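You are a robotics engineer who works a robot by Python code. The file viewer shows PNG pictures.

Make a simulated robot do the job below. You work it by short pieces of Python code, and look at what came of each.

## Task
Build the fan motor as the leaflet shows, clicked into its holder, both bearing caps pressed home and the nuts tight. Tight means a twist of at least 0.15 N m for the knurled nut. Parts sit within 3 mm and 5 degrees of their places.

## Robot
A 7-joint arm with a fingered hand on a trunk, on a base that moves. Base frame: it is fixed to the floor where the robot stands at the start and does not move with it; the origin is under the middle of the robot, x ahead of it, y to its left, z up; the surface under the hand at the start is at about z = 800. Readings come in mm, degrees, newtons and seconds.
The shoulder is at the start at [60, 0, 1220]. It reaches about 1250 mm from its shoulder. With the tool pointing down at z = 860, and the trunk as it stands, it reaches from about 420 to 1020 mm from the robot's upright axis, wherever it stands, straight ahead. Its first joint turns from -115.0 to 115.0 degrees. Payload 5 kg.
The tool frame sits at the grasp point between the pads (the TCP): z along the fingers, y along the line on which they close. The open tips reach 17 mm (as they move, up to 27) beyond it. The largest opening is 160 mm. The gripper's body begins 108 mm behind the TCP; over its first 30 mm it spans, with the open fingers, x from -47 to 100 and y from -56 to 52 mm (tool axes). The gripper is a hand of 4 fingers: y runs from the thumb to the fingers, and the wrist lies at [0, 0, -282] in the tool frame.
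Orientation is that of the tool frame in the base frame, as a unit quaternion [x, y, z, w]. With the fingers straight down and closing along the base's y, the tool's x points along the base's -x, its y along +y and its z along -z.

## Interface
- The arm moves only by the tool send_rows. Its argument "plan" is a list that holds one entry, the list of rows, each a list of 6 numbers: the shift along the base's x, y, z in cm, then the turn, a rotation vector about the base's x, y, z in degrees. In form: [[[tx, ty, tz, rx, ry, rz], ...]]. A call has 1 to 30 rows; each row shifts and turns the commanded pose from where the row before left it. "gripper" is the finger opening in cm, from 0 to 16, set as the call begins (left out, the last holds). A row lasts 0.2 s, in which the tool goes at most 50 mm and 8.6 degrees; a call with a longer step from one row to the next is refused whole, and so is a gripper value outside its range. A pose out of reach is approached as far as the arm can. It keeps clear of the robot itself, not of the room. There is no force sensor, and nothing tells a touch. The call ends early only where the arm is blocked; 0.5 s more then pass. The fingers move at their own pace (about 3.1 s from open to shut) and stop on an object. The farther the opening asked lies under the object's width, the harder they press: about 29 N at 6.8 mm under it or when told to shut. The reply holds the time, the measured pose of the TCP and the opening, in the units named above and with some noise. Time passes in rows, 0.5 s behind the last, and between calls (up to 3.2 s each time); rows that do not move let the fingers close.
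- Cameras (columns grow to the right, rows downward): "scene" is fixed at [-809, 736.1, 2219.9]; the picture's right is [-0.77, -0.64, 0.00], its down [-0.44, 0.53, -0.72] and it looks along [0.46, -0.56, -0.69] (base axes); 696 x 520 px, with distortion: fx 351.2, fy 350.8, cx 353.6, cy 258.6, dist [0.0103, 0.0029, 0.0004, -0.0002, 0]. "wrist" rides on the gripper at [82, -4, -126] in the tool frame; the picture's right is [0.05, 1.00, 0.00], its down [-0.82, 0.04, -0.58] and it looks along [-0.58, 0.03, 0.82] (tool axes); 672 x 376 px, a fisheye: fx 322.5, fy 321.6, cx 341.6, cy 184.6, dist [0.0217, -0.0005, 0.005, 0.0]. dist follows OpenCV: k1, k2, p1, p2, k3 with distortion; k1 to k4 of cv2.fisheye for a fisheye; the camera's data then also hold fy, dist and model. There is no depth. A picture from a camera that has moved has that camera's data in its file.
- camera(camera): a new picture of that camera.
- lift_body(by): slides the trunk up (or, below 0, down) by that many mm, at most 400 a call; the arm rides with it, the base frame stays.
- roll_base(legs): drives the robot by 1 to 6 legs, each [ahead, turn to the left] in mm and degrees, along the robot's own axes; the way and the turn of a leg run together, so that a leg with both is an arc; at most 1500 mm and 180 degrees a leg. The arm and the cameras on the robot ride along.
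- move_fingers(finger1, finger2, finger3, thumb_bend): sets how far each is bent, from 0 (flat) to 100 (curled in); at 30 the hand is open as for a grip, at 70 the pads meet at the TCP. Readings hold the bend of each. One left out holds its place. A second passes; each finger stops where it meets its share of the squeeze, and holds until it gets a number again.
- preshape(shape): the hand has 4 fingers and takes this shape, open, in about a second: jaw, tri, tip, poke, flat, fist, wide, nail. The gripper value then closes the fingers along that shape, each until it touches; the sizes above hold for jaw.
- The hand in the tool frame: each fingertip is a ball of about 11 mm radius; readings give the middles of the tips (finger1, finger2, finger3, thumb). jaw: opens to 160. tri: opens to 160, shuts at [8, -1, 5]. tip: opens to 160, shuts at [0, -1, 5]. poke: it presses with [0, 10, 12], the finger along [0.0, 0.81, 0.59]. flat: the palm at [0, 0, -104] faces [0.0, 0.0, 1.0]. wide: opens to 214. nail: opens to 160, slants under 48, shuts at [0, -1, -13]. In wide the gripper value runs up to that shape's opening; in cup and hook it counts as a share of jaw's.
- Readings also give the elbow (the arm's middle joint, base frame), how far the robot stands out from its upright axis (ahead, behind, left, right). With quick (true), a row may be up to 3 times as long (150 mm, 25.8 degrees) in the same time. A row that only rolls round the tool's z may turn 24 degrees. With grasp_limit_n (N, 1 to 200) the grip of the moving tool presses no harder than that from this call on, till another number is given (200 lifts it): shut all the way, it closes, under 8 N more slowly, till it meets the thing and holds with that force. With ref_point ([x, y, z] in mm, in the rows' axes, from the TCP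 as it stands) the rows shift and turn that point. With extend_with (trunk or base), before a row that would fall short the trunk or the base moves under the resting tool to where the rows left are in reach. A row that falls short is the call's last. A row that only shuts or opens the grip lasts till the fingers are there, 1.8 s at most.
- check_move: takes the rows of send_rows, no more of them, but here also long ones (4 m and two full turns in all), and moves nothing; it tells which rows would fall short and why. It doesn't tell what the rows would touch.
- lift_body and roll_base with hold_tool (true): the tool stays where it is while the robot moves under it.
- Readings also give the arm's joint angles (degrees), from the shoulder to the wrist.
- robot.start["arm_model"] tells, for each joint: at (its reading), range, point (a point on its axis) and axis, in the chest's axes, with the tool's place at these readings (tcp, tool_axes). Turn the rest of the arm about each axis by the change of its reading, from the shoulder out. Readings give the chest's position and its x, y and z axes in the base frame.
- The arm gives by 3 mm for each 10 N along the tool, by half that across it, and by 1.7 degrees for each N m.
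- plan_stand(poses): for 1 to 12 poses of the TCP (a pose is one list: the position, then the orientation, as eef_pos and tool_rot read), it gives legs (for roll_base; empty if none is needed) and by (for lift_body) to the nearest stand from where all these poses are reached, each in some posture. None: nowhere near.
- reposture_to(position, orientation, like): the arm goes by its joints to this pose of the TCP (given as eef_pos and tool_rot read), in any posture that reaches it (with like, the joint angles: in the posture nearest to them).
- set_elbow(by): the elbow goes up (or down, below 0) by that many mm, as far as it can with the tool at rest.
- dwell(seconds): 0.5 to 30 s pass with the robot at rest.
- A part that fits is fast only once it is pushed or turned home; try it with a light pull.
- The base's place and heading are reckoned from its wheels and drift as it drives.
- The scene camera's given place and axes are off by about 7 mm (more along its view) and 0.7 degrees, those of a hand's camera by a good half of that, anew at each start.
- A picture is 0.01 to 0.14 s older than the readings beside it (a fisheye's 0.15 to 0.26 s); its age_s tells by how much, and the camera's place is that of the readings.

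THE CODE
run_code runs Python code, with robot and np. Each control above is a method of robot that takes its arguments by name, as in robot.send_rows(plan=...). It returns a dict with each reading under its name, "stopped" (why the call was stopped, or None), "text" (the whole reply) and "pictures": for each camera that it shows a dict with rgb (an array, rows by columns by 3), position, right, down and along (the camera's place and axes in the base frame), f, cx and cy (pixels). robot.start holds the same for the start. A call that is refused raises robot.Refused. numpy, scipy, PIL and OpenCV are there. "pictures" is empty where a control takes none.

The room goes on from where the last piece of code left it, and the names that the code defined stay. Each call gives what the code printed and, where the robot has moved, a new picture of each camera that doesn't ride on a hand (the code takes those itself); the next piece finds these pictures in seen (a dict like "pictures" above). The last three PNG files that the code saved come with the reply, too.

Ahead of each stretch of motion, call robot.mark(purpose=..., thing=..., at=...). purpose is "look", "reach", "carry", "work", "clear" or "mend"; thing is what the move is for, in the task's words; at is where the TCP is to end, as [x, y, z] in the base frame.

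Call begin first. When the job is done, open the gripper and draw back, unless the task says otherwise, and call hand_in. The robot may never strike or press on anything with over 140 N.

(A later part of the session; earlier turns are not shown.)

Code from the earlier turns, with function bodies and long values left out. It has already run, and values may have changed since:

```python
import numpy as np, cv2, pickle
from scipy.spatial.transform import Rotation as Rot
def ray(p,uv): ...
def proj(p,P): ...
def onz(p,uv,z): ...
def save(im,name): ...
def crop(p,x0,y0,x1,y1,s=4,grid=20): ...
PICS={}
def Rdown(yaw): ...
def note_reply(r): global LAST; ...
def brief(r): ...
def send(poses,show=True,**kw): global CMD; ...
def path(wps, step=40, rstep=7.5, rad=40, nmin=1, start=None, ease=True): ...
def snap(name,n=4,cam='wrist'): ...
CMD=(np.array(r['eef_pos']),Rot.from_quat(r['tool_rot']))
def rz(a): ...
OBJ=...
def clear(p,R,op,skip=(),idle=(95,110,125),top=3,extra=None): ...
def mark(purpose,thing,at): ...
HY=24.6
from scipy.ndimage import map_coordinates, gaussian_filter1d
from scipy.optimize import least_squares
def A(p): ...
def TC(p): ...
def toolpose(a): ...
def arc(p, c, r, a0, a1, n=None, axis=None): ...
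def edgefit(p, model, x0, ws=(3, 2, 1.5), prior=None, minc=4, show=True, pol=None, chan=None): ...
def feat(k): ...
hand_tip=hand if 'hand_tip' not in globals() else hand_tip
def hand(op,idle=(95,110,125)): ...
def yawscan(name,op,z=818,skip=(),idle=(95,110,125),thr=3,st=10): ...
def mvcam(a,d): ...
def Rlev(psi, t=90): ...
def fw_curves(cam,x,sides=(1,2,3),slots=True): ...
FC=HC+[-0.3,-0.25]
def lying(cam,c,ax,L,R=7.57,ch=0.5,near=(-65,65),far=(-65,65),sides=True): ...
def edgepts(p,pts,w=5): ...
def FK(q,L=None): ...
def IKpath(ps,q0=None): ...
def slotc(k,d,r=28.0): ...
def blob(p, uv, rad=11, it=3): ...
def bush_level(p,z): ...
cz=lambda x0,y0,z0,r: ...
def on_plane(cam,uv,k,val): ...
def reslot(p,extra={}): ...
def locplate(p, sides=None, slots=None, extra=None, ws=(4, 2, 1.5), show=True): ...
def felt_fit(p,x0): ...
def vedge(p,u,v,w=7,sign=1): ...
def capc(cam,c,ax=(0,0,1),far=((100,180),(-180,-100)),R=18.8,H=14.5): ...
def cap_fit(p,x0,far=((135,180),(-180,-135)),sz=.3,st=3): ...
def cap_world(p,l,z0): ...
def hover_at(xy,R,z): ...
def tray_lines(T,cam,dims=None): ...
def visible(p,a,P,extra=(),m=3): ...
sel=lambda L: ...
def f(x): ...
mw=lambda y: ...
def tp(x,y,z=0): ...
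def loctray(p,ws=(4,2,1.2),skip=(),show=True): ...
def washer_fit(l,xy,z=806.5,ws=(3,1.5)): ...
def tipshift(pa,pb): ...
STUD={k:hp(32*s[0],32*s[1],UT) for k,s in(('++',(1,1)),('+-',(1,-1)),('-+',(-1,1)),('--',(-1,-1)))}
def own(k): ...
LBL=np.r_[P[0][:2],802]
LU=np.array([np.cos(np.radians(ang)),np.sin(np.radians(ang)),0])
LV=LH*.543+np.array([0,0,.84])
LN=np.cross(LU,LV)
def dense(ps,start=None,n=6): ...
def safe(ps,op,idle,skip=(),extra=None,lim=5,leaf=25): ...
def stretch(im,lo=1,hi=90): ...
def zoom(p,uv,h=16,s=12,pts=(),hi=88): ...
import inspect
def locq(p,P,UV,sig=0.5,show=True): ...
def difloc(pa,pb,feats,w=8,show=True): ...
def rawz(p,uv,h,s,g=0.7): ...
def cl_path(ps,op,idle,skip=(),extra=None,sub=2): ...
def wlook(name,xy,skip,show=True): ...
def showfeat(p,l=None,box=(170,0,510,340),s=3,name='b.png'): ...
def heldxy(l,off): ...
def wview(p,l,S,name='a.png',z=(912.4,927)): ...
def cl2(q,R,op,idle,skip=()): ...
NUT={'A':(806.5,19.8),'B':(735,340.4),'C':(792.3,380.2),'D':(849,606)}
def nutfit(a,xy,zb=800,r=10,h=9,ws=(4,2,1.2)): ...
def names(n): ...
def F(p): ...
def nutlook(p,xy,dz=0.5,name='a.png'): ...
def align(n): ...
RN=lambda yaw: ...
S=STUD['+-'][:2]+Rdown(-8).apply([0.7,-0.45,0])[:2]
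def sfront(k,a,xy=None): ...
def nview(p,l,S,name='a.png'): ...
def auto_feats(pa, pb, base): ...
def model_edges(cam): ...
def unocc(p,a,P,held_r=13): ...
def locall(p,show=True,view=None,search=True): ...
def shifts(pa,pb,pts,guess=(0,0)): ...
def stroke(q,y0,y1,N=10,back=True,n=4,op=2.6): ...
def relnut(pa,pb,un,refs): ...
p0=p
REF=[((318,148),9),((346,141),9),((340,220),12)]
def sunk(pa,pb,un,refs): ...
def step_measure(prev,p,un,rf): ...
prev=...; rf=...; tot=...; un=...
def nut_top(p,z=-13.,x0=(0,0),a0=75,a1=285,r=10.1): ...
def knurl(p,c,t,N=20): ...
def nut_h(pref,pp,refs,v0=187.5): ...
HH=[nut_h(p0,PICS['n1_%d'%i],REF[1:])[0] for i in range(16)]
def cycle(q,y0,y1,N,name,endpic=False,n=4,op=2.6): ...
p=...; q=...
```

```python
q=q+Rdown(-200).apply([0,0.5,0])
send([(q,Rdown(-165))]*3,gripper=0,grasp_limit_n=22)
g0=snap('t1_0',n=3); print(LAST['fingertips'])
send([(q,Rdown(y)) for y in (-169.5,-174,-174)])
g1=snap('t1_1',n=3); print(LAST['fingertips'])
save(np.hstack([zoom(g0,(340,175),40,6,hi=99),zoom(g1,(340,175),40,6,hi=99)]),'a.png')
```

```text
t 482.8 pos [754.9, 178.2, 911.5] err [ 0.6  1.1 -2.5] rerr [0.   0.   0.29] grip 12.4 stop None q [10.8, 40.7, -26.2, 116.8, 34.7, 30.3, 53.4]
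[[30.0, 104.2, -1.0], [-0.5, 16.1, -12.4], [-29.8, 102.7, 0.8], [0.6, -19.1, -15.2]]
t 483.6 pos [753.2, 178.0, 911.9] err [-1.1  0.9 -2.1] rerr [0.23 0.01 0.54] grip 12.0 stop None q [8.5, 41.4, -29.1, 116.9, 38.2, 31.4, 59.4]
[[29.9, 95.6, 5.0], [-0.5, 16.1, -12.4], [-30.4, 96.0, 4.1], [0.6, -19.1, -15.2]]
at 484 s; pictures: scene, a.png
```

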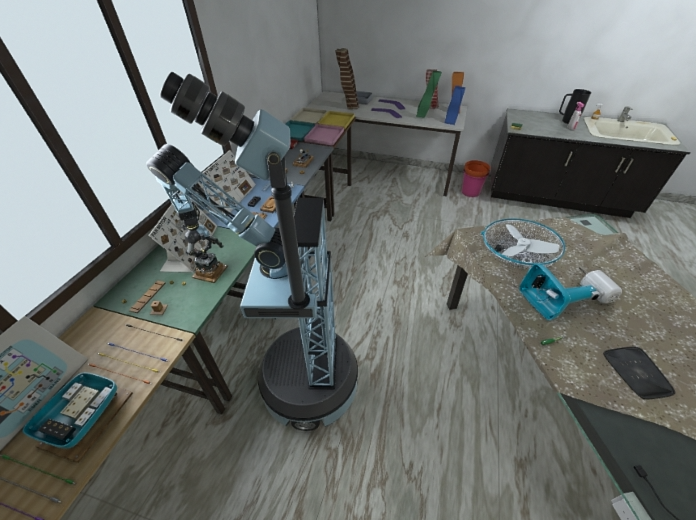

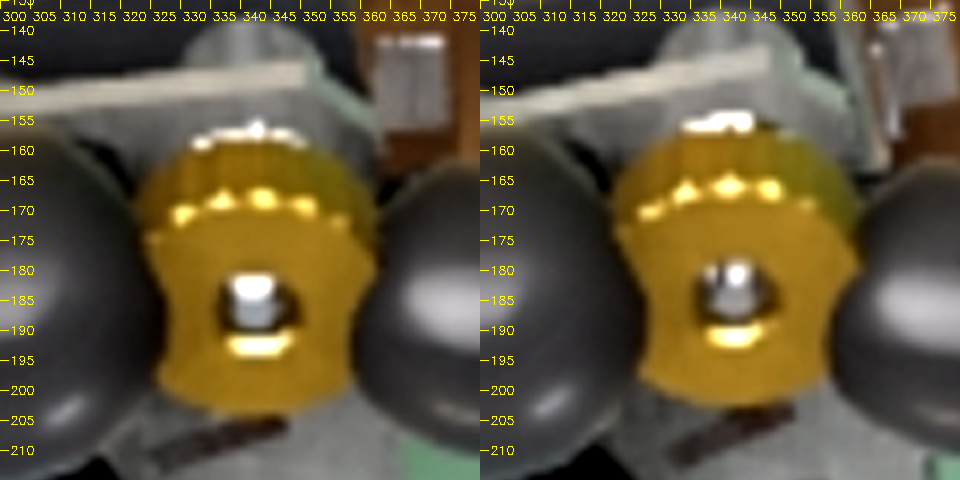

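```python
G=[g0,g1]
for ys in ((-179,-184,-189,-192,-192),(-197,-202,-207,-210,-210)):
    send([(q,Rdown(y)) for y in ys]); G.append(snap('t1_%d'%len(G),n=3)); print(LAST['fingertips'])
save(np.hstack([zoom(g,(340,175),32,6,hi=99) for g in G[1:]]),'a.png')
```

```text
t 484.7 pos [752.6, 179.9, 912.2] err [-1.7  2.8 -1.8] rerr [ 0.11 -0.01  0.18] grip 11.9 stop None q [5.3, 42.6, -33.1, 117.0, 43.0, 32.9, 73.7]
[[29.9, 95.6, 5.0], [-0.5, 16.1, -12.4], [-30.4, 96.0, 4.1], [0.6, -19.1, -15.2]]
t 485.7 pos [752.4, 179.8, 912.7] err [-1.9  2.7 -1.3] rerr [ 0.19 -0.17  0.57] grip 7.9 stop None q [2.3, 43.8, -36.9, 117.2, 47.4, 34.7, 87.9]
[[29.9, 95.6, 5.0], [-0.7, 12.5, -13.0], [-30.5, 94.0, 5.2], [-0.4, -16.4, -14.7]]
at 486 s; pictures: scene, a.png
```

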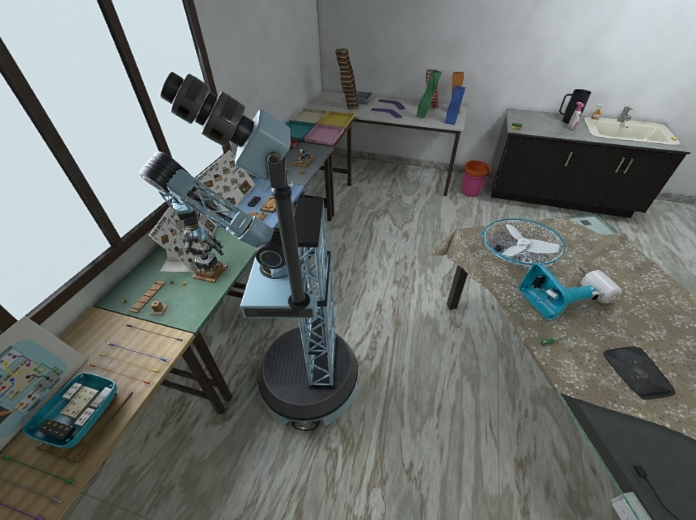

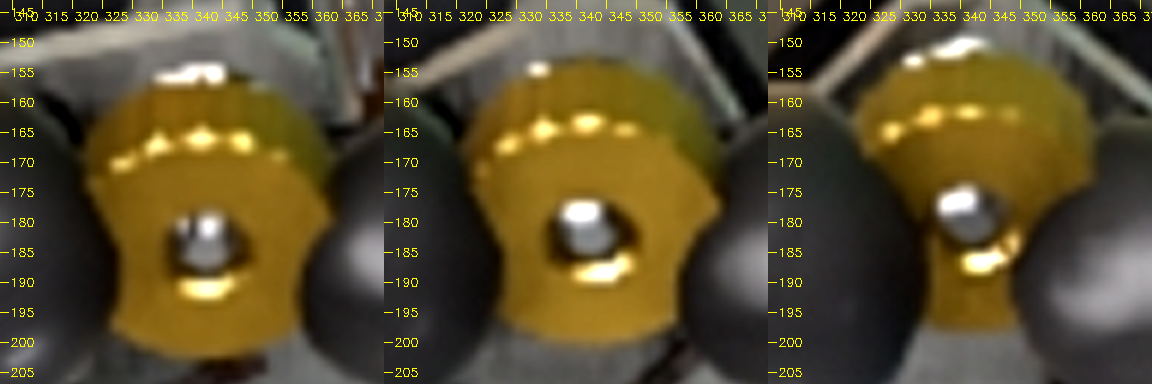

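```python
def scene_motion(pa,pb,show=True):
    # small camera motion between two pictures from corners of the fixed scene; returns tool-frame shift and turn
    ga=np.clip(np.sqrt(pa['rgb'].mean(2)*255),0,255).astype(np.uint8); gb=np.clip(np.sqrt(pb['rgb'].mean(2)*255),0,255).astype(np.uint8)
    t=TC(pa); mask=np.full(ga.shape,255,np.uint8)
    for op in (5,30):
        Hs=hand(op,(90,110,128))
        for s in Hs[Hs[:,2]>-115]:
            u=proj(t,s[:3])[0]; r=s[3]/np.linalg.norm(s[:3]-t['position'])*330+16
            if np.isfinite(u).all() and abs(u).max()<3000: cv2.circle(mask,(int(u[0]),int(u[1])),int(r),0,-1)
    cv2.circle(mask,(341,180),45,0,-1); mask[:8]=0; mask[-8:]=0; mask[:,:25]=0; mask[:,-25:]=0
    c=cv2.goodFeaturesToTrack(ga,250,0.02,6,mask=mask)
    c2,st,er=cv2.calcOpticalFlowPyrLK(ga,gb,c,None,winSize=(15,15),maxLevel=2,criteria=(3,40,0.003))
    ok=st.ravel()==1; u1=c[ok,0]+.5; u2=c2[ok,0]+.5
    a=A(pa); e,Rt=toolpose(a); X=[]
    for u in u1:   # depth from a rough model of the scene
        r=np.ravel(ray(a,u)); best=None
        for z,hw in ((912.4,43),(893,43),(846,52),(811,69)):
            P=a['position']+r*(z-a['position'][2])/r[2]
            if r[2]<0 and np.abs((P[:2]-FC)@rz(HY)[:2,:2]).max()<hw: best=P;break
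        if best is None:
            s=(800-a['position'][2])/r[2] if r[2]<-0.05 else 1500; s=min(s,1500)
            sl=((LBL-a['position'])@LN)/(r@LN); P=a['position']+r*sl
            if 0<sl<s and 0<(P-LBL)@LU<417 and 0<(P-LBL)@LV<295: s=sl
            best=a['position']+r*s
        X.append(best)
    X=np.array(X); f=lambda d:np.r_[((proj(mvcam(a,d),X)-u2)/.15).ravel(),d[:3]/3,d[3:]/1]
    so=least_squares(f,np.zeros(6),loss='cauchy'); d=so.x
    if show: print('n',len(X),'med res',np.median(np.abs(so.fun[:-6])*.15).round(2),'shift',d[:3].round(2),'turn',d[3:].round(3))
    return d
send([(q,Rdown(-210))]*2,gripper=2.6)
o1=snap('t1_open',n=3)
d=scene_motion(G[-1],o1); print('torque >= %.2f'%(-d[5]/1.7))
save(np.hstack([zoom(g,(340,175),40,6,hi=99) for g in (G[-1],o1)]),'a.png')
```

```text
t 487.3 pos [754.4, 179.7, 911.9] err [ 0.1  2.6 -2.1] rerr [ 0.08 -0.14  0.23] grip 27.0 stop None q [2.5, 44.0, -37.0, 116.9, 47.4, 34.8, 88.1]
n 236 med res 0.26 shift [ 2.73 -2.12 -0.47] turn [ 0.006  0.087 -2.865]
torque >= 1.69
at 487 s; pictures: scene, a.png
```

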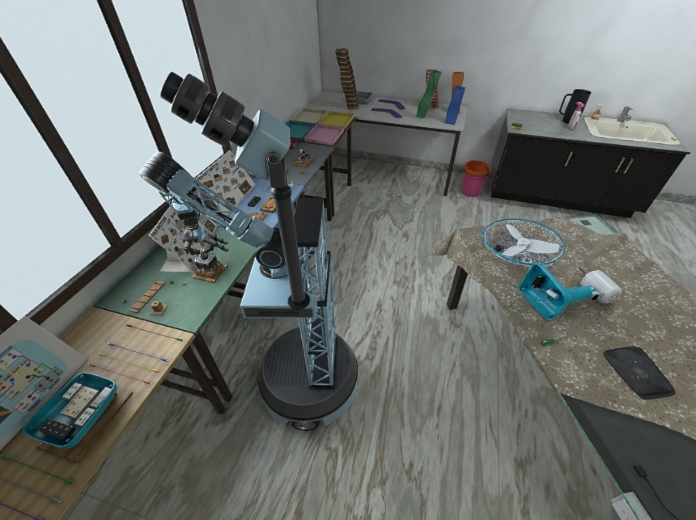

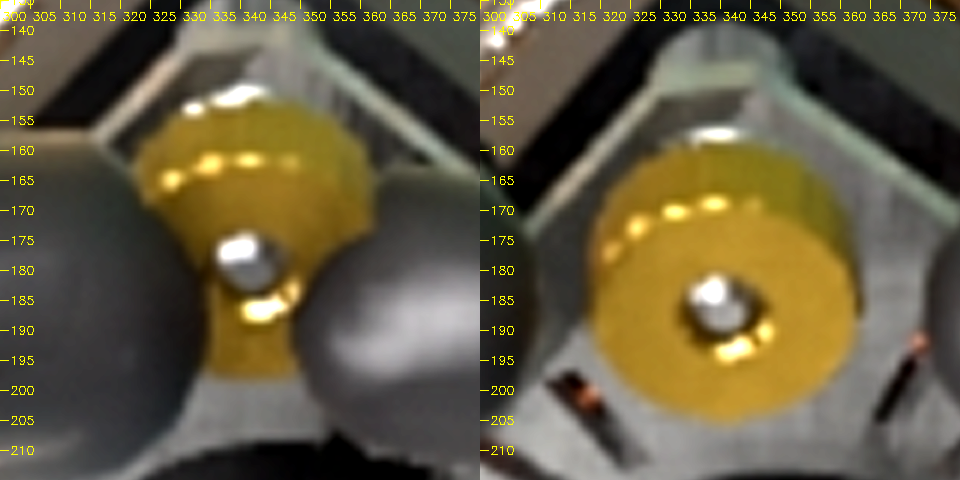

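```python
def settle(s=0.5):
    r=robot.dwell(seconds=s); note_reply(r); return r
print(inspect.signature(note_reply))
settle(); o2=snap('t1_open2',n=4); brief(LAST) if False else print(LAST['t'],LAST['eef_pos'],LAST['tool_rot'])
scene_motion(o1,o2)
showfeat(o2)
ims=[zoom(o2,uv,14,10,hi=99.5) for uv in [(340,187),(339,155)]]
save(np.hstack([zoom(o2,(340,175),40,9,hi=99.5)]),'a.png')
```

```text
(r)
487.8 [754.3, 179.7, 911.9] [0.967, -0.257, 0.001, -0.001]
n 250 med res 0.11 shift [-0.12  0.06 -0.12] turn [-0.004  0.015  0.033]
at 488 s; pictures: scene, b.png, a.png
```

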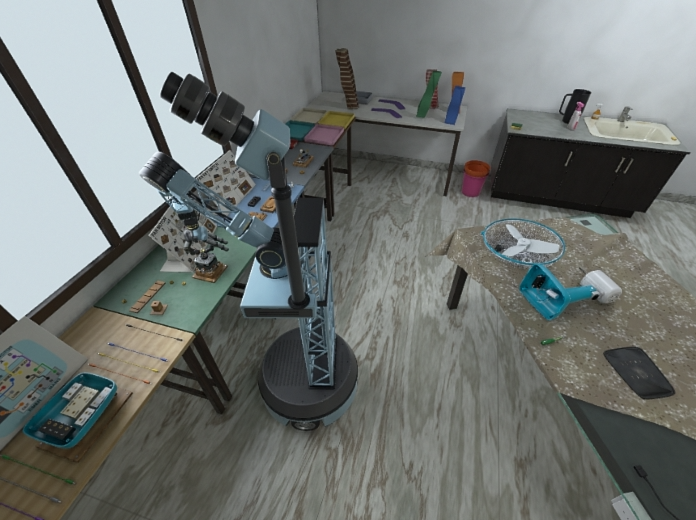

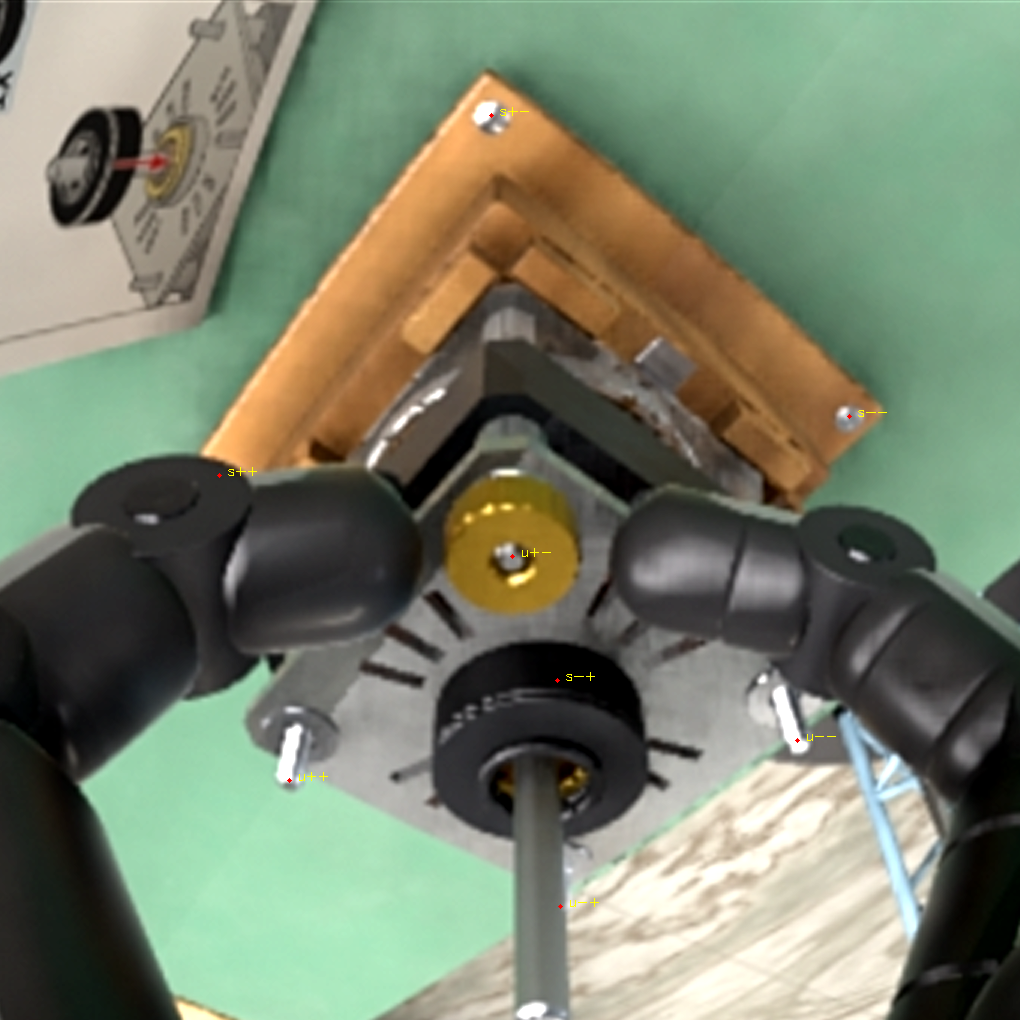

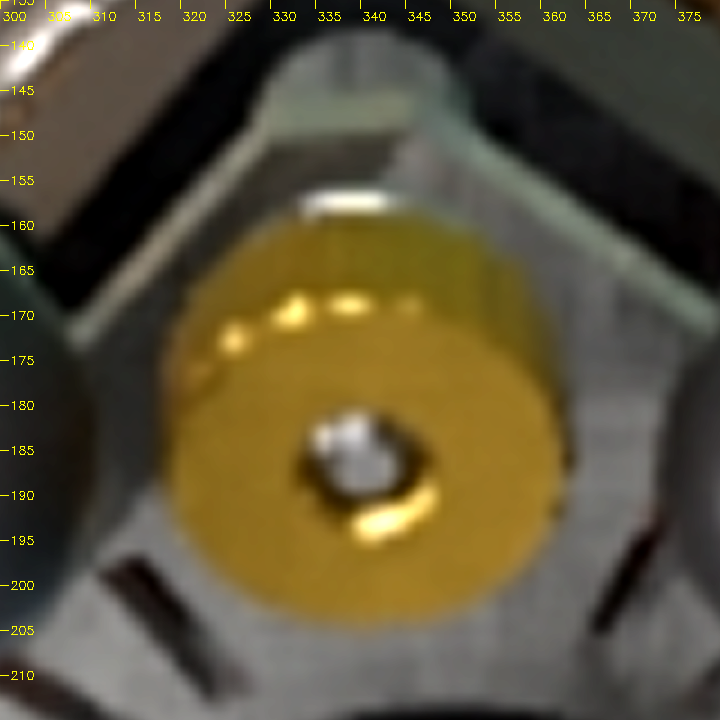

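```python
l=locall(o2,view='b.png'); e,Rt=toolpose(l); print('tcp',e.round(2))
l2=locplate(o2,extra=[(np.array([0,0,-8.]),14)],ws=(2.5,1.6,1.2)); print('tcp',toolpose(l2)[0].round(2))
for l_ in (l,l2):
    r=np.ravel(ray(l_,np.array([340.5,186.5]))); c=l_['position']; s=((S-c[:2])@r[:2])/(r[:2]@r[:2]); X=c+s*r; print('nut top',X.round(2),'tool',toolpose(l_)[1].inv().apply(X-toolpose(l_)[0]).round(2))
    print(proj(l_,np.array([np.r_[S,913.6]+Rdown(-210).apply([7.35,0,0]),np.r_[STUD['++'][:2],927.3],np.r_[STUD['--'][:2],927.3]])).round(1))
save(np.hstack([zoom(o2,uv,16,12,hi=99.5) for uv in [(267,250),(432,240)]]),'a.png')
```

```text
fit [ 0.84  1.08 -1.31 -0.73  0.03 -0.14] sd [0.48 0.23 0.31 0.14 0.14 0.15] used 60/74 rms 0.51
tcp [755.38 179.6  911.24]
fit [-3.    0.56 -4.62  1.65 -0.08 -0.68] sd [0.46 0.34 0.49 0.23 0.19 0.29] used 47/56 rms 0.29
tcp [751.53 179.08 907.93]
nut top [755.85 179.77 924.74] tool [  0.42  -0.27 -13.5 ]
[[346.2 158.7]
 [268.8 264.8]
 [439.7 249.6]]
nut top [754.57 177.22 925.4 ] tool [  3.35  -0.44 -17.51]
[[340.6 156.7]
 [263.3 263. ]
 [438.2 251.9]]
at 488 s; pictures: b.png, a.png
```

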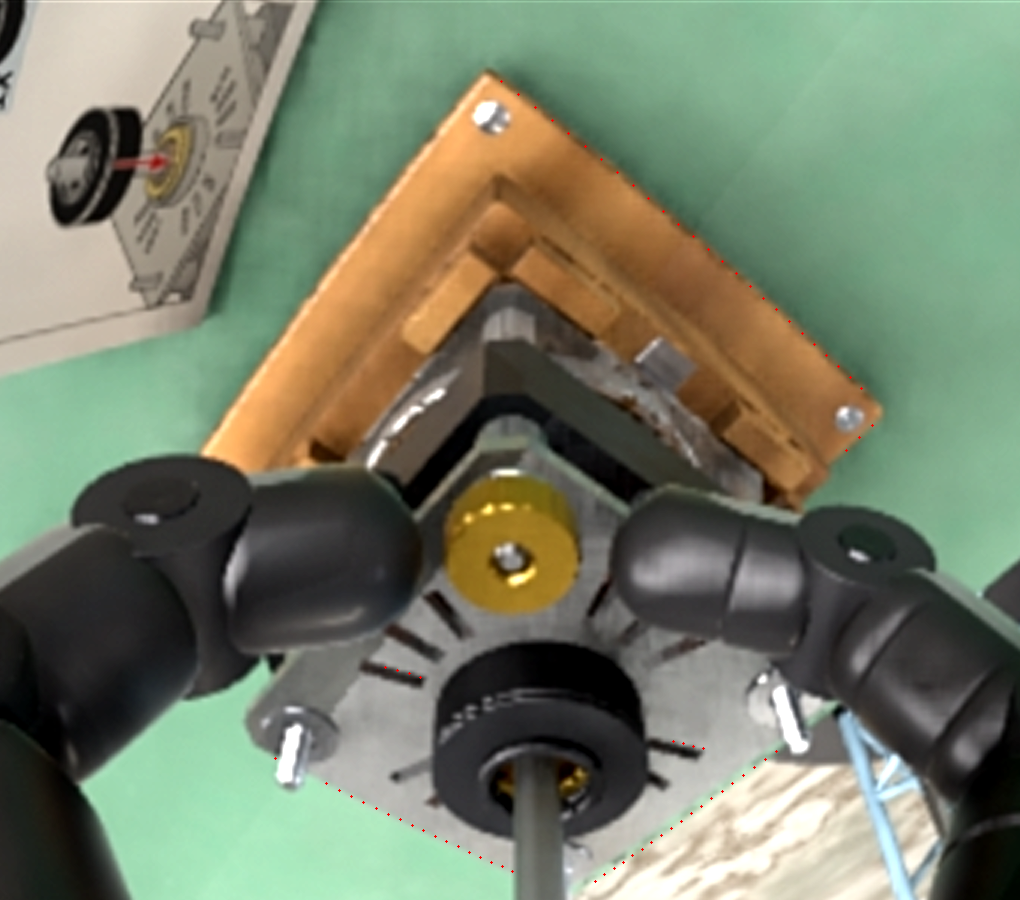

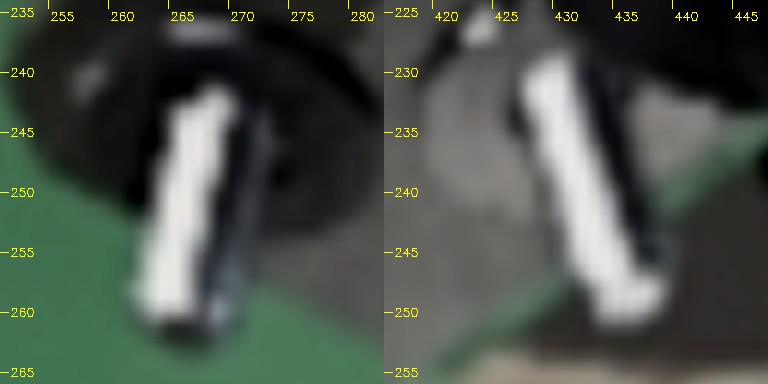

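```python
for ut in (926.4,927.3):
    l=locq(o2,[feat('s+-'),feat('s--'),np.r_[STUD['++'][:2],ut],np.r_[STUD['--'][:2],ut],np.r_[S,913.2]+Rdown(-210).apply([7.35,0,0]),np.r_[S,ut]],[(333.7,39.0),(452.8,139.3),(266.3,261),(436.5,249.3),(339.0,157.3),(340.3,186.7)])
    print('tcp',toolpose(l)[0].round(2),'cmd',CMD[0].round(2))
```

```text
loc [-0.17 -0.64 -0.51  0.08 -0.13 -0.08] res [[-0.5, -0.1], [0.3, 0.1], [-0.9, 0.1], [-1.3, -1.1], [2.7, -0.1], [0.4, 0.8]]
tcp [754.37 177.88 912.04] cmd [754.31 177.06 914.  ]
loc [ 0.1  -0.76  0.37  0.16 -0.13 -0.06] res [[-0.2, 0.0], [0.1, -0.1], [-0.8, 0.4], [-1.5, -0.6], [2.7, -0.6], [0.4, 1.4]]
tcp [754.64 177.75 912.92] cmd [754.31 177.06 914.  ]
at 488 s; pictures: none, as the robot has not moved
```

```python
q=CMD[0].copy()
send([(q,Rdown(-210))]*5,gripper=0,grasp_limit_n=25)
g0=snap('t2_0',n=4); print(LAST['fingertips']); scene_motion(o2,g0)
send([(q,Rdown(y)) for y in (-214.5,-219,-219,-219,-219)])
g1=snap('t2_1',n=4); print(LAST['fingertips'])
save(np.hstack([zoom(g,(340,175),32,6,hi=99) for g in (o2,g0,g1)]),'a.png')
```

```text
t 489.7 pos [752.0, 178.9, 912.3] err [-2.3  1.8 -1.7] rerr [-0.03 -0.11  0.34] grip 12.4 stop None q [2.4, 44.0, -36.9, 117.0, 47.4, 34.7, 88.0]
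[[29.6, 103.8, 0.7], [-0.4, 15.2, -13.4], [-29.8, 98.2, 3.5], [-0.1, -19.0, -14.8]]
n 239 med res 0.06 shift [-0.98  0.58 -0.75] turn [-0.025 -0.003  0.028]
t 490.8 pos [752.0, 179.4, 912.5] err [-2.3  2.3 -1.5] rerr [-0.15 -0.07  0.36] grip 11.8 stop None q [0.8, 44.9, -39.0, 117.0, 49.3, 35.7, 95.8]
[[29.9, 102.0, 1.7], [0.1, 14.1, -12.6], [-30.3, 96.0, 3.9], [-0.3, -20.0, -15.3]]
at 491 s; pictures: scene, a.png
```

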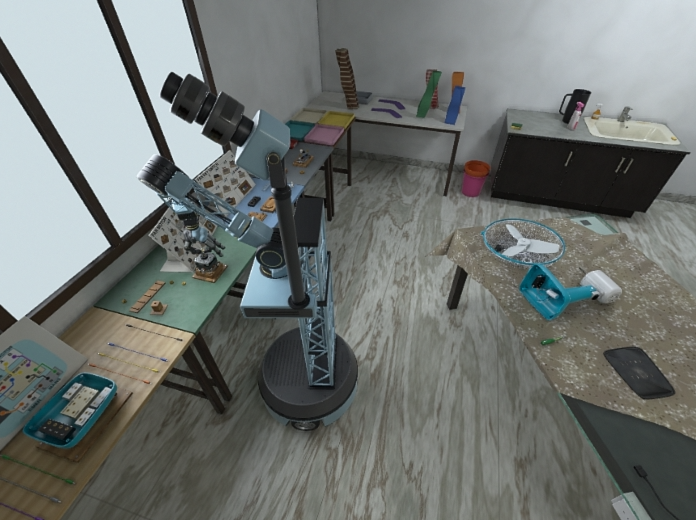

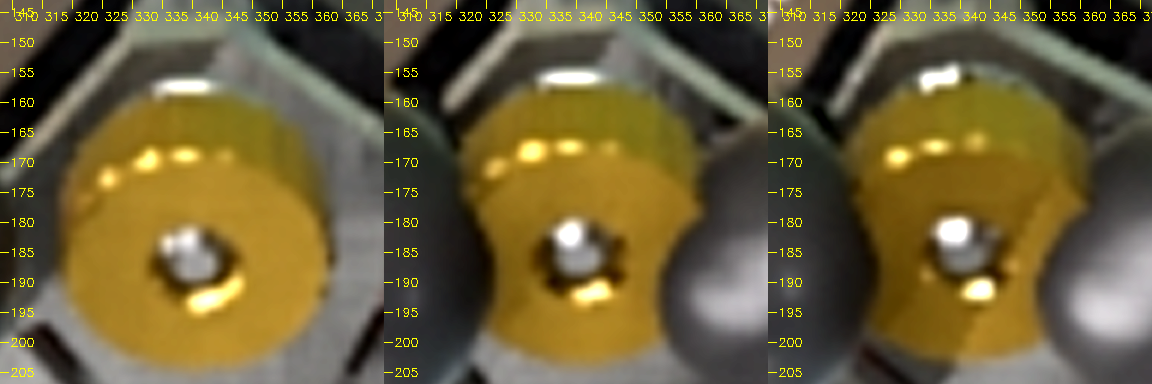

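```python
send([(q,Rdown(-219))]*4,gripper=2.6)
o3=snap('t2_open',n=4)
d=scene_motion(g1,o3); print('torque from spring-back %.2f N m'%(-d[5]/1.7))
save(np.hstack([zoom(g,(340,175),32,6,hi=99) for g in (o2,g1,o3)]),'a.png')
```

```text
t 492.8 pos [754.0, 177.8, 912.7] err [-0.3  0.7 -1.3] rerr [ 0.11 -0.04  0.1 ] grip 25.6 stop None q [0.9, 44.8, -39.0, 117.0, 49.3, 35.8, 95.8]
n 250 med res 0.06 shift [ 0.62 -0.89  0.87] turn [ 0.085 -0.    -0.099]
torque from spring-back 0.06 N m
at 493 s; pictures: scene, a.png
```

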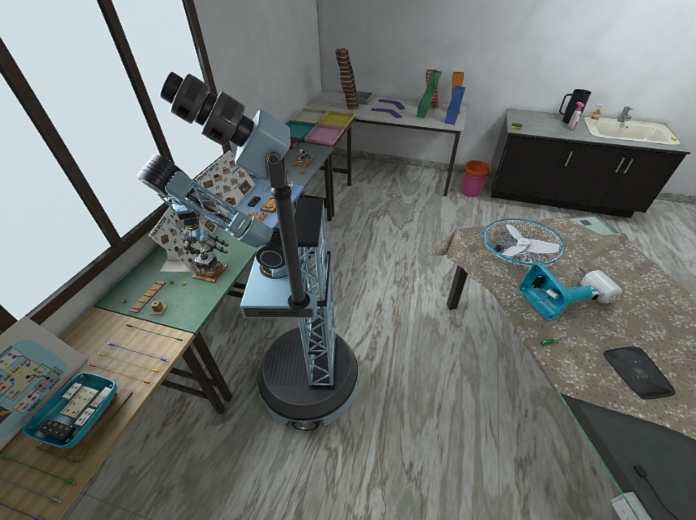

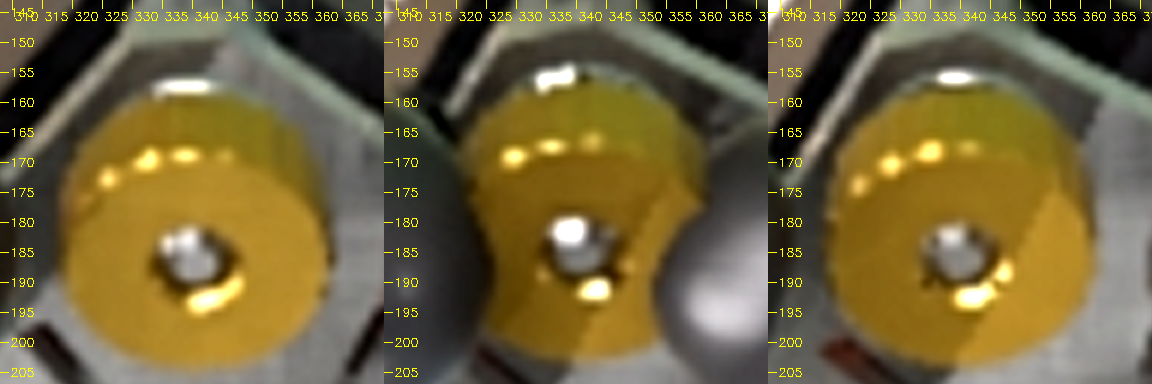

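```python
ref=PICS['t1_0']
for i in list(range(0,24,2))+[23]:
    pp=PICS['n1_%d'%i]; d=scene_motion(ref,pp,show=False); print(i,pp['age_s'],pp['reply']['t'],d.round(2), round((Rot.from_quat(pp['reply']['tool_rot'])*Rdown(-165).inv()).as_rotvec(degrees=True)[2],2))
```

```text
0 0.243 374.8 [ 0.39  0.01  3.34 -0.08 -0.1  -3.57] 0.63
2 0.234 384.3 [0.04 1.55 3.82 0.04 0.05 0.23] 0.17
4 0.258 393.8 [ 0.22  0.27  3.47 -0.12 -0.1  -1.45] 0.29
6 0.23 402.5 [-0.35  0.26  2.41 -0.04 -0.18 -2.49] 0.17
8 0.237 411.7 [ 0.2   1.51  3.23 -0.37 -0.11  0.43] 0.29
10 0.243 420.7 [ 0.24  0.21  2.58  0.14 -0.05 -6.86] 0.63
12 0.251 430.2 [ 0.01  0.89  2.28 -0.28 -0.18 -1.16] 0.4
14 0.256 439.1 [ 0.72  0.92  2.   -0.09  0.    0.35] 0.51
16 0.247 448.3 [0.64 0.72 1.86 0.06 0.23 0.1 ] 0.17
18 0.254 457.6 [ 0.94  0.67  0.82 -0.31 -0.03 -1.53] 0.4
20 0.261 467.0 [ 0.69  0.74  0.61 -0.13 -0.13 -1.93] 0.51
22 0.252 476.6 [ 0.3   1.11  0.94 -0.22 -0.01  0.39] 0.4
23 0.23 481.1 [ 1.25 -0.12  0.26 -0.14 -0.16 -0.1 ] 0.51
at 493 s; pictures: none, as the robot has not moved
```

```python
R_=Rdown(-219)
send([(q,R_)]*5,gripper=0,grasp_limit_n=8)
h0=snap('t3_0',n=4); print(LAST['fingertips']); scene_motion(o3,h0)
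send([(q+[0,0,z],R_) for z in (1,2,3,3.5,3.5,3.5,3.5)])
h1=snap('t3_1',n=4); print(LAST['fingertips']); d=scene_motion(h0,h1)
save(np.hstack([zoom(g,(340,175),32,6,hi=99) for g in (o3,h0,h1)]),'a.png')
```

```text
t 494.7 pos [753.8, 177.8, 912.5] err [-0.5  0.7 -1.5] rerr [ 0.11 -0.04  0.1 ] grip 11.1 stop None q [0.8, 44.8, -39.0, 117.0, 49.3, 35.8, 95.8]
[[30.1, 99.8, 1.9], [0.4, 14.0, -12.8], [-29.7, 99.8, 1.5], [0.1, -20.0, -13.8]]
n 250 med res 0.05 shift [ 0.11  0.3  -0.02] turn [-0.03   0.014  0.006]
t 496.3 pos [753.9, 179.0, 914.1] err [-0.4  1.9 -3.4] rerr [ 0.11 -0.04  0.1 ] grip 9.2 stop None q [0.7, 44.6, -39.2, 117.0, 49.1, 36.0, 96.0]
[[30.1, 95.2, 4.9], [0.2, 14.4, -11.9], [-29.7, 95.7, 5.1], [-0.1, -18.6, -13.8]]
n 250 med res 0.07 shift [ 0.01 -0.03  2.25] turn [ 0.018 -0.043 -0.013]
at 496 s; pictures: scene, a.png
```

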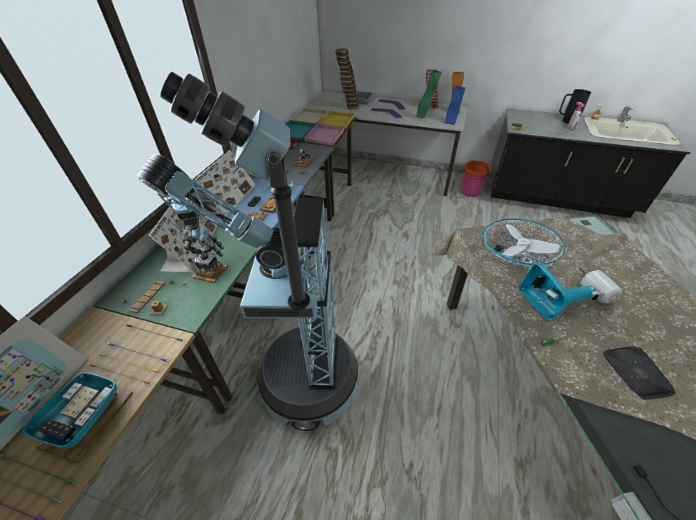

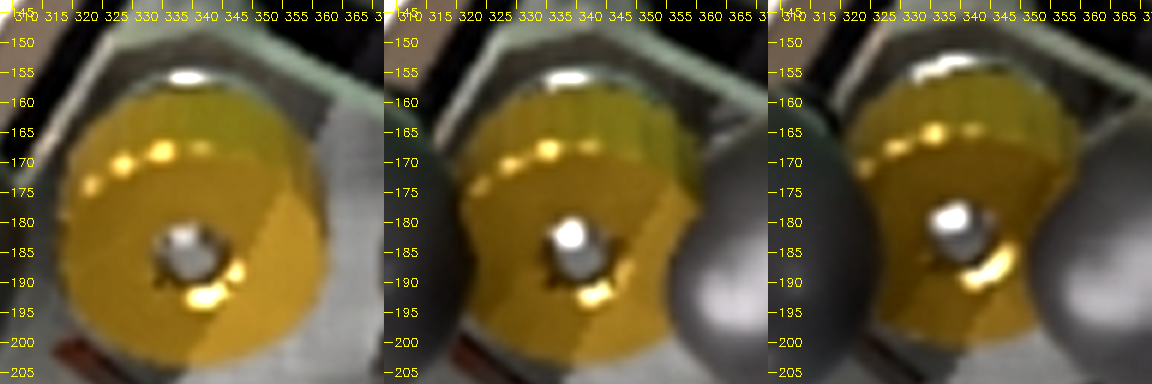

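```python
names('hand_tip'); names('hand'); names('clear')
print([(k,v['reply'].get('shape'),v['reply'].get('grip_width')) for k,v in PICS.items() if isinstance(v.get('reply'),dict) and v['reply'].get('shape')!='nail'])
print(np.round(hand_tip(26),0)[:45].tolist())
```

```text
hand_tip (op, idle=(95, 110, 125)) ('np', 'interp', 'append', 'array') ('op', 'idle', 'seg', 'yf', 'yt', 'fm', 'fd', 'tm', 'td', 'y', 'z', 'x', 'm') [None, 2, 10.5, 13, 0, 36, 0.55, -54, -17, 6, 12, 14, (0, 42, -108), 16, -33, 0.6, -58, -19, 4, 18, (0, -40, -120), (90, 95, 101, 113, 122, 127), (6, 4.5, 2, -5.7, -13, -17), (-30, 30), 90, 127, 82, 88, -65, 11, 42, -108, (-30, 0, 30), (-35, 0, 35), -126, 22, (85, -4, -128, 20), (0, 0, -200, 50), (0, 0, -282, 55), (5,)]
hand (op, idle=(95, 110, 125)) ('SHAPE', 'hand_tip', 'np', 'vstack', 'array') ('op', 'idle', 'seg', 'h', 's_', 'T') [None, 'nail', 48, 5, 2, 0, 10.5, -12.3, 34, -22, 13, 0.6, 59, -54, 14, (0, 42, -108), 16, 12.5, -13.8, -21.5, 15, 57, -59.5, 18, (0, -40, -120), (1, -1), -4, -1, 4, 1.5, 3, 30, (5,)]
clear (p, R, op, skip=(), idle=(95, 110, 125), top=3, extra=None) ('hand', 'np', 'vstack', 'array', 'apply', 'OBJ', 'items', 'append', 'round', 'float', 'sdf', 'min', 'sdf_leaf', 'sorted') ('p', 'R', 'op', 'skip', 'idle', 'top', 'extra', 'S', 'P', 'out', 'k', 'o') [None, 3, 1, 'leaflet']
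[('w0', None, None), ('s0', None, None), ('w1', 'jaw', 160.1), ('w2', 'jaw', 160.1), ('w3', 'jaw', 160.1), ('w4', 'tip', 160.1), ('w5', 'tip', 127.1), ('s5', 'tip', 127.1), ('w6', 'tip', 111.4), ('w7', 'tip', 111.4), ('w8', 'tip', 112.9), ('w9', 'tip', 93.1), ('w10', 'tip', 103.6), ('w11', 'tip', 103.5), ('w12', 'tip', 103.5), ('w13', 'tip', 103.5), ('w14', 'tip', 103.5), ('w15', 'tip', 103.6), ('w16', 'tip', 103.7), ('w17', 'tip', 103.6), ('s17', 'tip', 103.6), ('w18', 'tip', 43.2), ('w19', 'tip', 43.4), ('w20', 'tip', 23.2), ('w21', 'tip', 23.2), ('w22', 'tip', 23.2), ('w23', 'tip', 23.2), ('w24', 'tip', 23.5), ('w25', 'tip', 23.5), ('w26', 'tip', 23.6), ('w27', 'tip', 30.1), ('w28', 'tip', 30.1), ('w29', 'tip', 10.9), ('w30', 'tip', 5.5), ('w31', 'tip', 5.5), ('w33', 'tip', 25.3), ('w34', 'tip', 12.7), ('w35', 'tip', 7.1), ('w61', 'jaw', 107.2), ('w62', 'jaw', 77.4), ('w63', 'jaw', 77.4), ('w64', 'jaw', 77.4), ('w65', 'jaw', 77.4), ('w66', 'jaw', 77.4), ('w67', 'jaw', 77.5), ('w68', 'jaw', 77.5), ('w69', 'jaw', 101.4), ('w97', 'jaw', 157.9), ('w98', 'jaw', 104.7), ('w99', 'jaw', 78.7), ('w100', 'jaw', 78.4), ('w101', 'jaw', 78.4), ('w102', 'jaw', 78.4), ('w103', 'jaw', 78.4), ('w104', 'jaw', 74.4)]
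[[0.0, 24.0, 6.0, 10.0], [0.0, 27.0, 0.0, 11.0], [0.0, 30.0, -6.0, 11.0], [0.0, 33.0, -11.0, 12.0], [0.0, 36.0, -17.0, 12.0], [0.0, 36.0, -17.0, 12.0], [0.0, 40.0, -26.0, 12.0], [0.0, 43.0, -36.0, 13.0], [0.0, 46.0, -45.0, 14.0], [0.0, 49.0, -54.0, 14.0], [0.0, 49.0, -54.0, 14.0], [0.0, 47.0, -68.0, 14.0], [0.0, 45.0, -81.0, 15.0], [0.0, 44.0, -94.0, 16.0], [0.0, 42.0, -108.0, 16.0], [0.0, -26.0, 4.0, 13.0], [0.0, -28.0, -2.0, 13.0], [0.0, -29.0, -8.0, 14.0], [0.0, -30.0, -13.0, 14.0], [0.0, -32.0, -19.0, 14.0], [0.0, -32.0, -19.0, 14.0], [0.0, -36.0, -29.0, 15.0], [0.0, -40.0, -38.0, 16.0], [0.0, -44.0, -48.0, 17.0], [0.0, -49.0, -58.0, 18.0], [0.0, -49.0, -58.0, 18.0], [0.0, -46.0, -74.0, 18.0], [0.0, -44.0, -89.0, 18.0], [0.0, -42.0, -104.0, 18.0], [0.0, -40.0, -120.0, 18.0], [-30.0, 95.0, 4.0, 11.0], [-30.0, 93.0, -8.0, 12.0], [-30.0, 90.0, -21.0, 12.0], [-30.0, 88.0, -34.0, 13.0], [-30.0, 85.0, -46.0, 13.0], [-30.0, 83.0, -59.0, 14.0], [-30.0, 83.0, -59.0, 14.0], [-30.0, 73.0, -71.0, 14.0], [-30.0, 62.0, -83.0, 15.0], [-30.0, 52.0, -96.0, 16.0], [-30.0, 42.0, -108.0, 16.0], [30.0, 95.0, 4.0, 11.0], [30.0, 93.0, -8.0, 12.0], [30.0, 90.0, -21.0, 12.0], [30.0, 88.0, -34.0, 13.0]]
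at 496 s; pictures: none, as the robot has not moved
```

```python
def put_nut(k): OBJ['nut'+k]=[STUD[k][0],STUD[k][1],10.3,800.,927.5]
put_nut('+-')
SHAPE='tip'
def ranges(k,op,z,idle,thr=2.5,leaf=18,ys=range(-305,140,5)):
    ok=[]
    for y in ys:
        c=clear(np.r_[STUD[k][:2],z],Rdown(y),op,skip=('stud%d'%own(k),'nut'+k,'fplate','coil'),idle=idle,top=60)
        ok.append(c[0][0]>thr and [x for x,n in c if n=='leaflet'][0]>leaf)
    ys=list(ys); out=[]; 
    for i,o in enumerate(ok):
        if o and (i==0 or not ok[i-1]): a_=ys[i]
        if o and (i==len(ok)-1 or not ok[i+1]): out.append((a_,ys[i]))
    return out
for k in ('-+','--','++'): put_nut(k)
for k in STUD: print(k,ranges(k,26,929.5,(95,125)))
for k in ('-+','--','++'): del OBJ['nut'+k]
for k in 'BCD': yawscan('nut'+k,28,817,idle=(95,125),thr=6,st=10)
SHAPE='nail'
print([(nm,PICS[nm]['reply']['grip_width'],PICS[nm]['reply']['fingertips']) for nm in ('w20','w27','w29','w33','w34')])
save(np.hstack([stretch(crop(PICS[nm],240,90,440,260,3,0),1,99) for nm in ('w27','w34')]),'a.png')
```

```text
++ [(-305, -250), (-155, -95), (30, 110)]
+- [(-245, -160), (-60, 25), (115, 135)]
-+ [(-240, -160), (-65, 15), (120, 135)]
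-- [(-305, -255), (-145, -70), (30, 105)]
nutB [(-300, 24.3, 'fplate'), (-290, 12.4, 'stud3'), (-260, 14.0, 'stud3'), (-250, 20.1, 'nutC'), (-90, 6.7, 'leaflet'), (-50, 9.0, 'tray'), (-10, 11.5, 'rail3'), (0, 16.9, 'hbase'), (10, 15.5, 'hbase'), (20, 15.9, 'hbase'), (30, 17.8, 'hbase'), (40, 19.9, 'standbase'), (50, 25.0, 'hbase'), (60, 24.3, 'fplate'), (70, 12.4, 'stud3'), (100, 14.0, 'stud3')]
nutC [(-300, 18.6, 'tray'), (-290, 14.1, 'tray'), (-280, 9.6, 'tray'), (-120, 8.0, 'leaflet'), (-110, 14.8, 'leaflet'), (-100, 11.7, 'tray'), (-90, 7.6, 'tray'), (40, 19.3, 'tray'), (50, 21.9, 'standbase'), (60, 18.6, 'tray'), (70, 14.1, 'tray'), (80, 9.6, 'tray')]
nutD [(-300, 7.5, 'tray'), (-160, 15.5, 'tray'), (-150, 16.9, 'frame'), (-140, 20.3, 'frame'), (-130, 26.1, 'frame'), (-120, 34.2, 'frame'), (-110, 26.1, 'wall'), (-100, 16.3, 'wall'), (-90, 10.0, 'wall'), (-80, 7.7, 'wall'), (-70, 9.2, 'wall'), (-60, 8.9, 'wall'), (-50, 7.7, 'wall'), (-40, 10.4, 'wall'), (-30, 16.9, 'wall'), (-20, 27.1, 'wall'), (-10, 35.8, 'tray'), (0, 39.9, 'tray'), (10, 44.3, 'tray'), (20, 48.9, 'tray'), (30, 44.6, 'tray'), (40, 31.6, 'tray'), (50, 19.9, 'tray'), (60, 7.5, 'tray')]
[('w20', 23.2, [[30.4, 104.9, 0.1], [0.0, 18.4, 5.4], [-30.5, 105.8, 0.0], [-0.7, -22.7, 3.1]]), ('w27', 30.1, [[30.3, 124.2, -14.5], [0.3, 25.4, 5.8], [-30.0, 121.1, -10.9], [0.5, -28.3, 5.4]]), ('w29', 10.9, [[30.3, 109.2, -2.2], [-0.4, 15.6, 6.2], [-29.8, 109.0, -3.8], [-0.4, -16.6, 4.2]]), ('w33', 25.3, [[29.5, 120.1, -10.7], [0.8, 23.8, 5.9], [-29.5, 121.6, -12.1], [-0.8, -25.5, 4.1]]), ('w34', 12.7, [[29.5, 111.5, -5.1], [0.8, 11.9, 5.2], [-29.9, 111.9, -4.7], [-0.3, -18.0, 2.9]])]
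at 496 s; pictures: a.png
```

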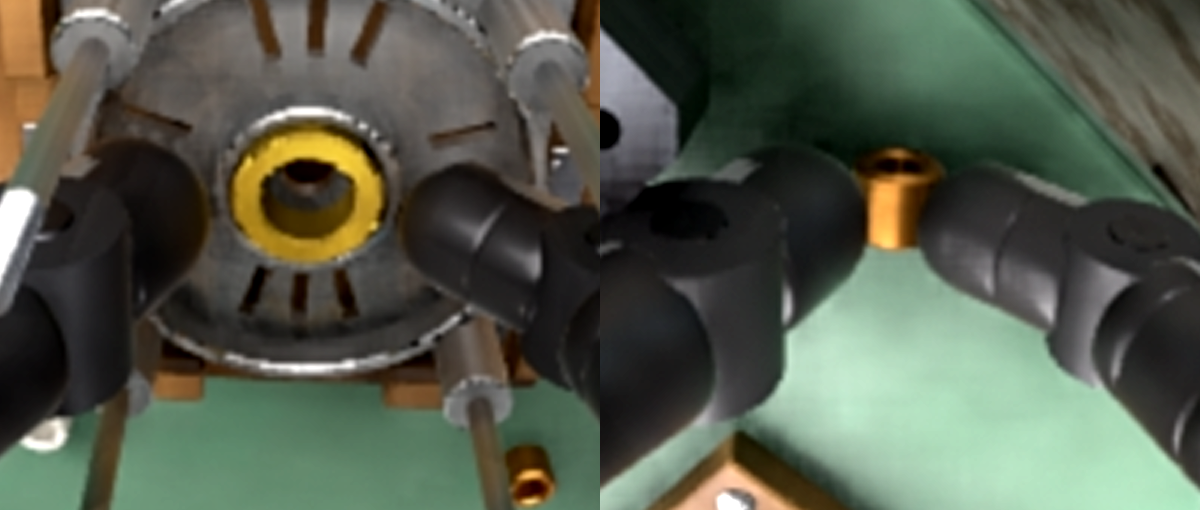

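```python
q1=q.copy()   # place of the hand at nut '+-' (nail shape)
c=CMD[0].copy()
up=np.array([752,200,1008.])
ps=[(c,R_)]+path([(c+[0,0,40],R_),(up,Rdown(-228))],step=35,rstep=7,rad=25)
safe(ps,27,(110,125),skip=('stud%d'%own('+-'),'nut+-','fplate','coil'),lim=3)
SHAPE='tip'; print(clear(up,Rdown(-228),160,idle=(95,125)))
RB=Rdown(-252)
goal=hover_at(NUT['B'],RB,846)
ps2=path([(np.array([745,300,1003.]),Rdown(-243)),(np.array([737,340,930.]),RB),(goal,RB)],step=24,rstep=7,rad=50,start=(up,Rdown(-228)))
print(len(ps2),[(round(op),)+clear(q_,R,op,idle=(95,125),top=1)[0] for (q_,R),op in zip(ps2,np.maximum(160-10*np.arange(len(ps2)),28))])
SHAPE='nail'
```

```text
5 rows [(14.4, 'fcap'), (16.1, 'stud0'), (19.5, 'fseat'), (21.2, 'shaft'), (24.0, 'stator')]
[(50.8, 'shaft'), (65.9, 'stud0'), (69.9, 'leaflet')]
12 [(160, 41.2, 'shaft'), (150, 25.8, 'shaft'), (140, 23.3, 'shaft'), (130, 26.6, 'shaft'), (120, 42.0, 'shaft'), (110, 45.3, 'stud1'), (100, 45.8, 'fplate'), (90, 47.3, 'fplate'), (80, 49.3, 'fplate'), (70, 47.3, 'hblock'), (60, 33.5, 'nutC'), (50, 26.2, 'nutB')]
at 496 s; pictures: none, as the robot has not moved
```

```python
mark('clear','knurled nut',up)
send(ps,gripper=2.6)
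note_reply(robot.preshape(shape='tip')); SHAPE='tip'
ps2=path([(np.array([745,300,1005.]),Rdown(-243)),(np.array([737,340,930.]),RB),(goal,RB)],step=21,rstep=7,rad=50)
safe(ps2[:6],160,(95,125)); safe(ps2[6:],100,(95,125))
mark('reach','knurled nut',np.r_[goal[:2],818])
send(ps2+[ps2[-1]]*2,gripper=2.8,grasp_limit_n=10)
p=snap('w190'); print(LAST['fingertips'])
save(stretch(crop(p,240,60,440,260,4,0),1,99.5),'a.png')
```

```text
t 498.8 pos [751.2, 201.4, 1006.9] err [-0.8  1.4 -1.1] rerr [ 0.16 -0.2   0.1 ] grip 26.2 stop None q [-8.7, 38.5, -49.2, 116.2, 42.6, 44.6, 112.4]
6 rows [(23.1, 'shaft'), (34.1, 'leaflet'), (49.8, 'stud1'), (56.9, 'fcap'), (61.4, 'fplate')]
8 rows [(6.5, 'shaft'), (18.1, 'nutC'), (35.7, 'hbase'), (38.2, 'stud1'), (39.7, 'hblock')]
t 503.4 pos [732.5, 340.4, 843.6] err [-1.2  1.6 -2.4] rerr [0.32 0.05 0.23] grip 25.6 stop None q [-15.2, 55.3, -40.6, 111.8, 61.3, 37.7, 136.8]
[[30.2, 120.7, -11.0], [-0.5, 21.3, 5.7], [-29.2, 123.1, -12.3], [-0.1, -25.2, 4.1]]
at 503 s; pictures: scene, a.png
```

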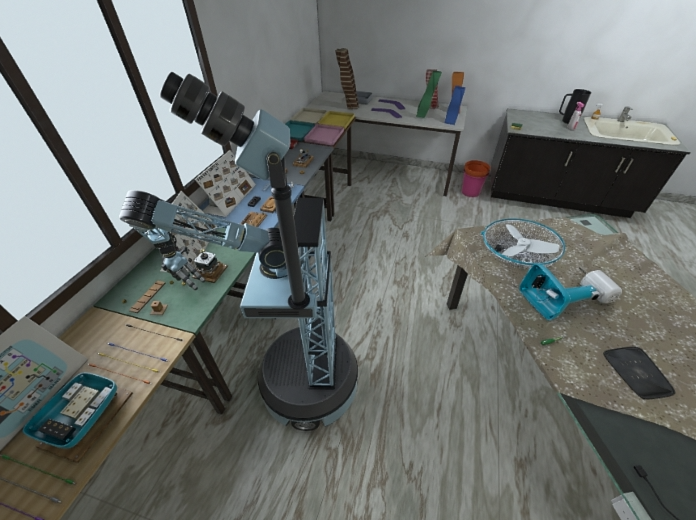

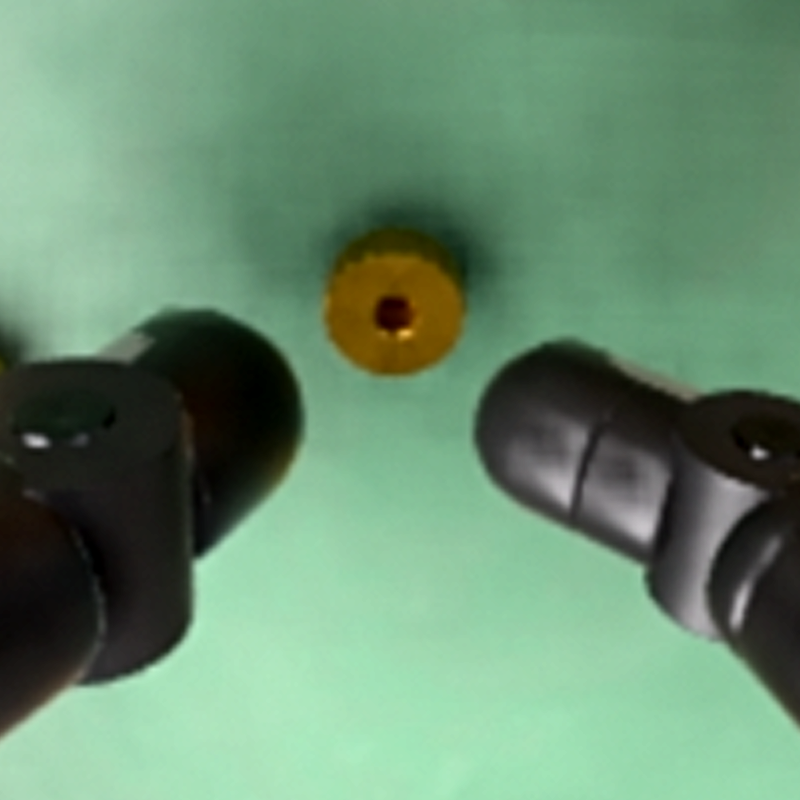

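```python
y,w=nutlook(p,NUT['B'],dz=-2)
d=CMD[1].apply([w[0],w[1]+1.0,0])*0.8
tgt=np.r_[CMD[0][:2]+d[:2],822.0]
send(path([(np.r_[tgt[:2],838],RB),(tgt,RB)],step=8,rad=6)+[(tgt,RB)]*2,gripper=3.2)
p=snap('w191'); y,w=nutlook(p,y[:2],dz=-2); print(LAST['fingertips'])
```

```text
fit [734.73 340.71   9.29   8.46] sd [0.07 0.13 0.1  0.43] used 50/50 rms 0.27
nut [734.73 340.71   9.29   8.46] top in tool [ 0.14 -1.22 31.4 ]
t 505.2 pos [732.6, 339.8, 820.8] err [-1.3  1.1 -1.2] rerr [0.32 0.05 0.23] grip 31.6 stop None q [-13.9, 57.2, -38.6, 111.1, 63.2, 36.2, 135.4]
fit [734.16 339.97   9.46   7.83] sd [0.06 0.12 0.08 0.32] used 50/50 rms 0.26
nut [734.16 339.97   9.46   7.83] top in tool [ 0.22 -1.08  7.4 ]
[[30.1, 124.6, -13.4], [-0.4, 25.7, 6.4], [-29.9, 125.8, -14.4], [-0.1, -28.7, 4.5]]
at 505 s; pictures: scene, a.png
```

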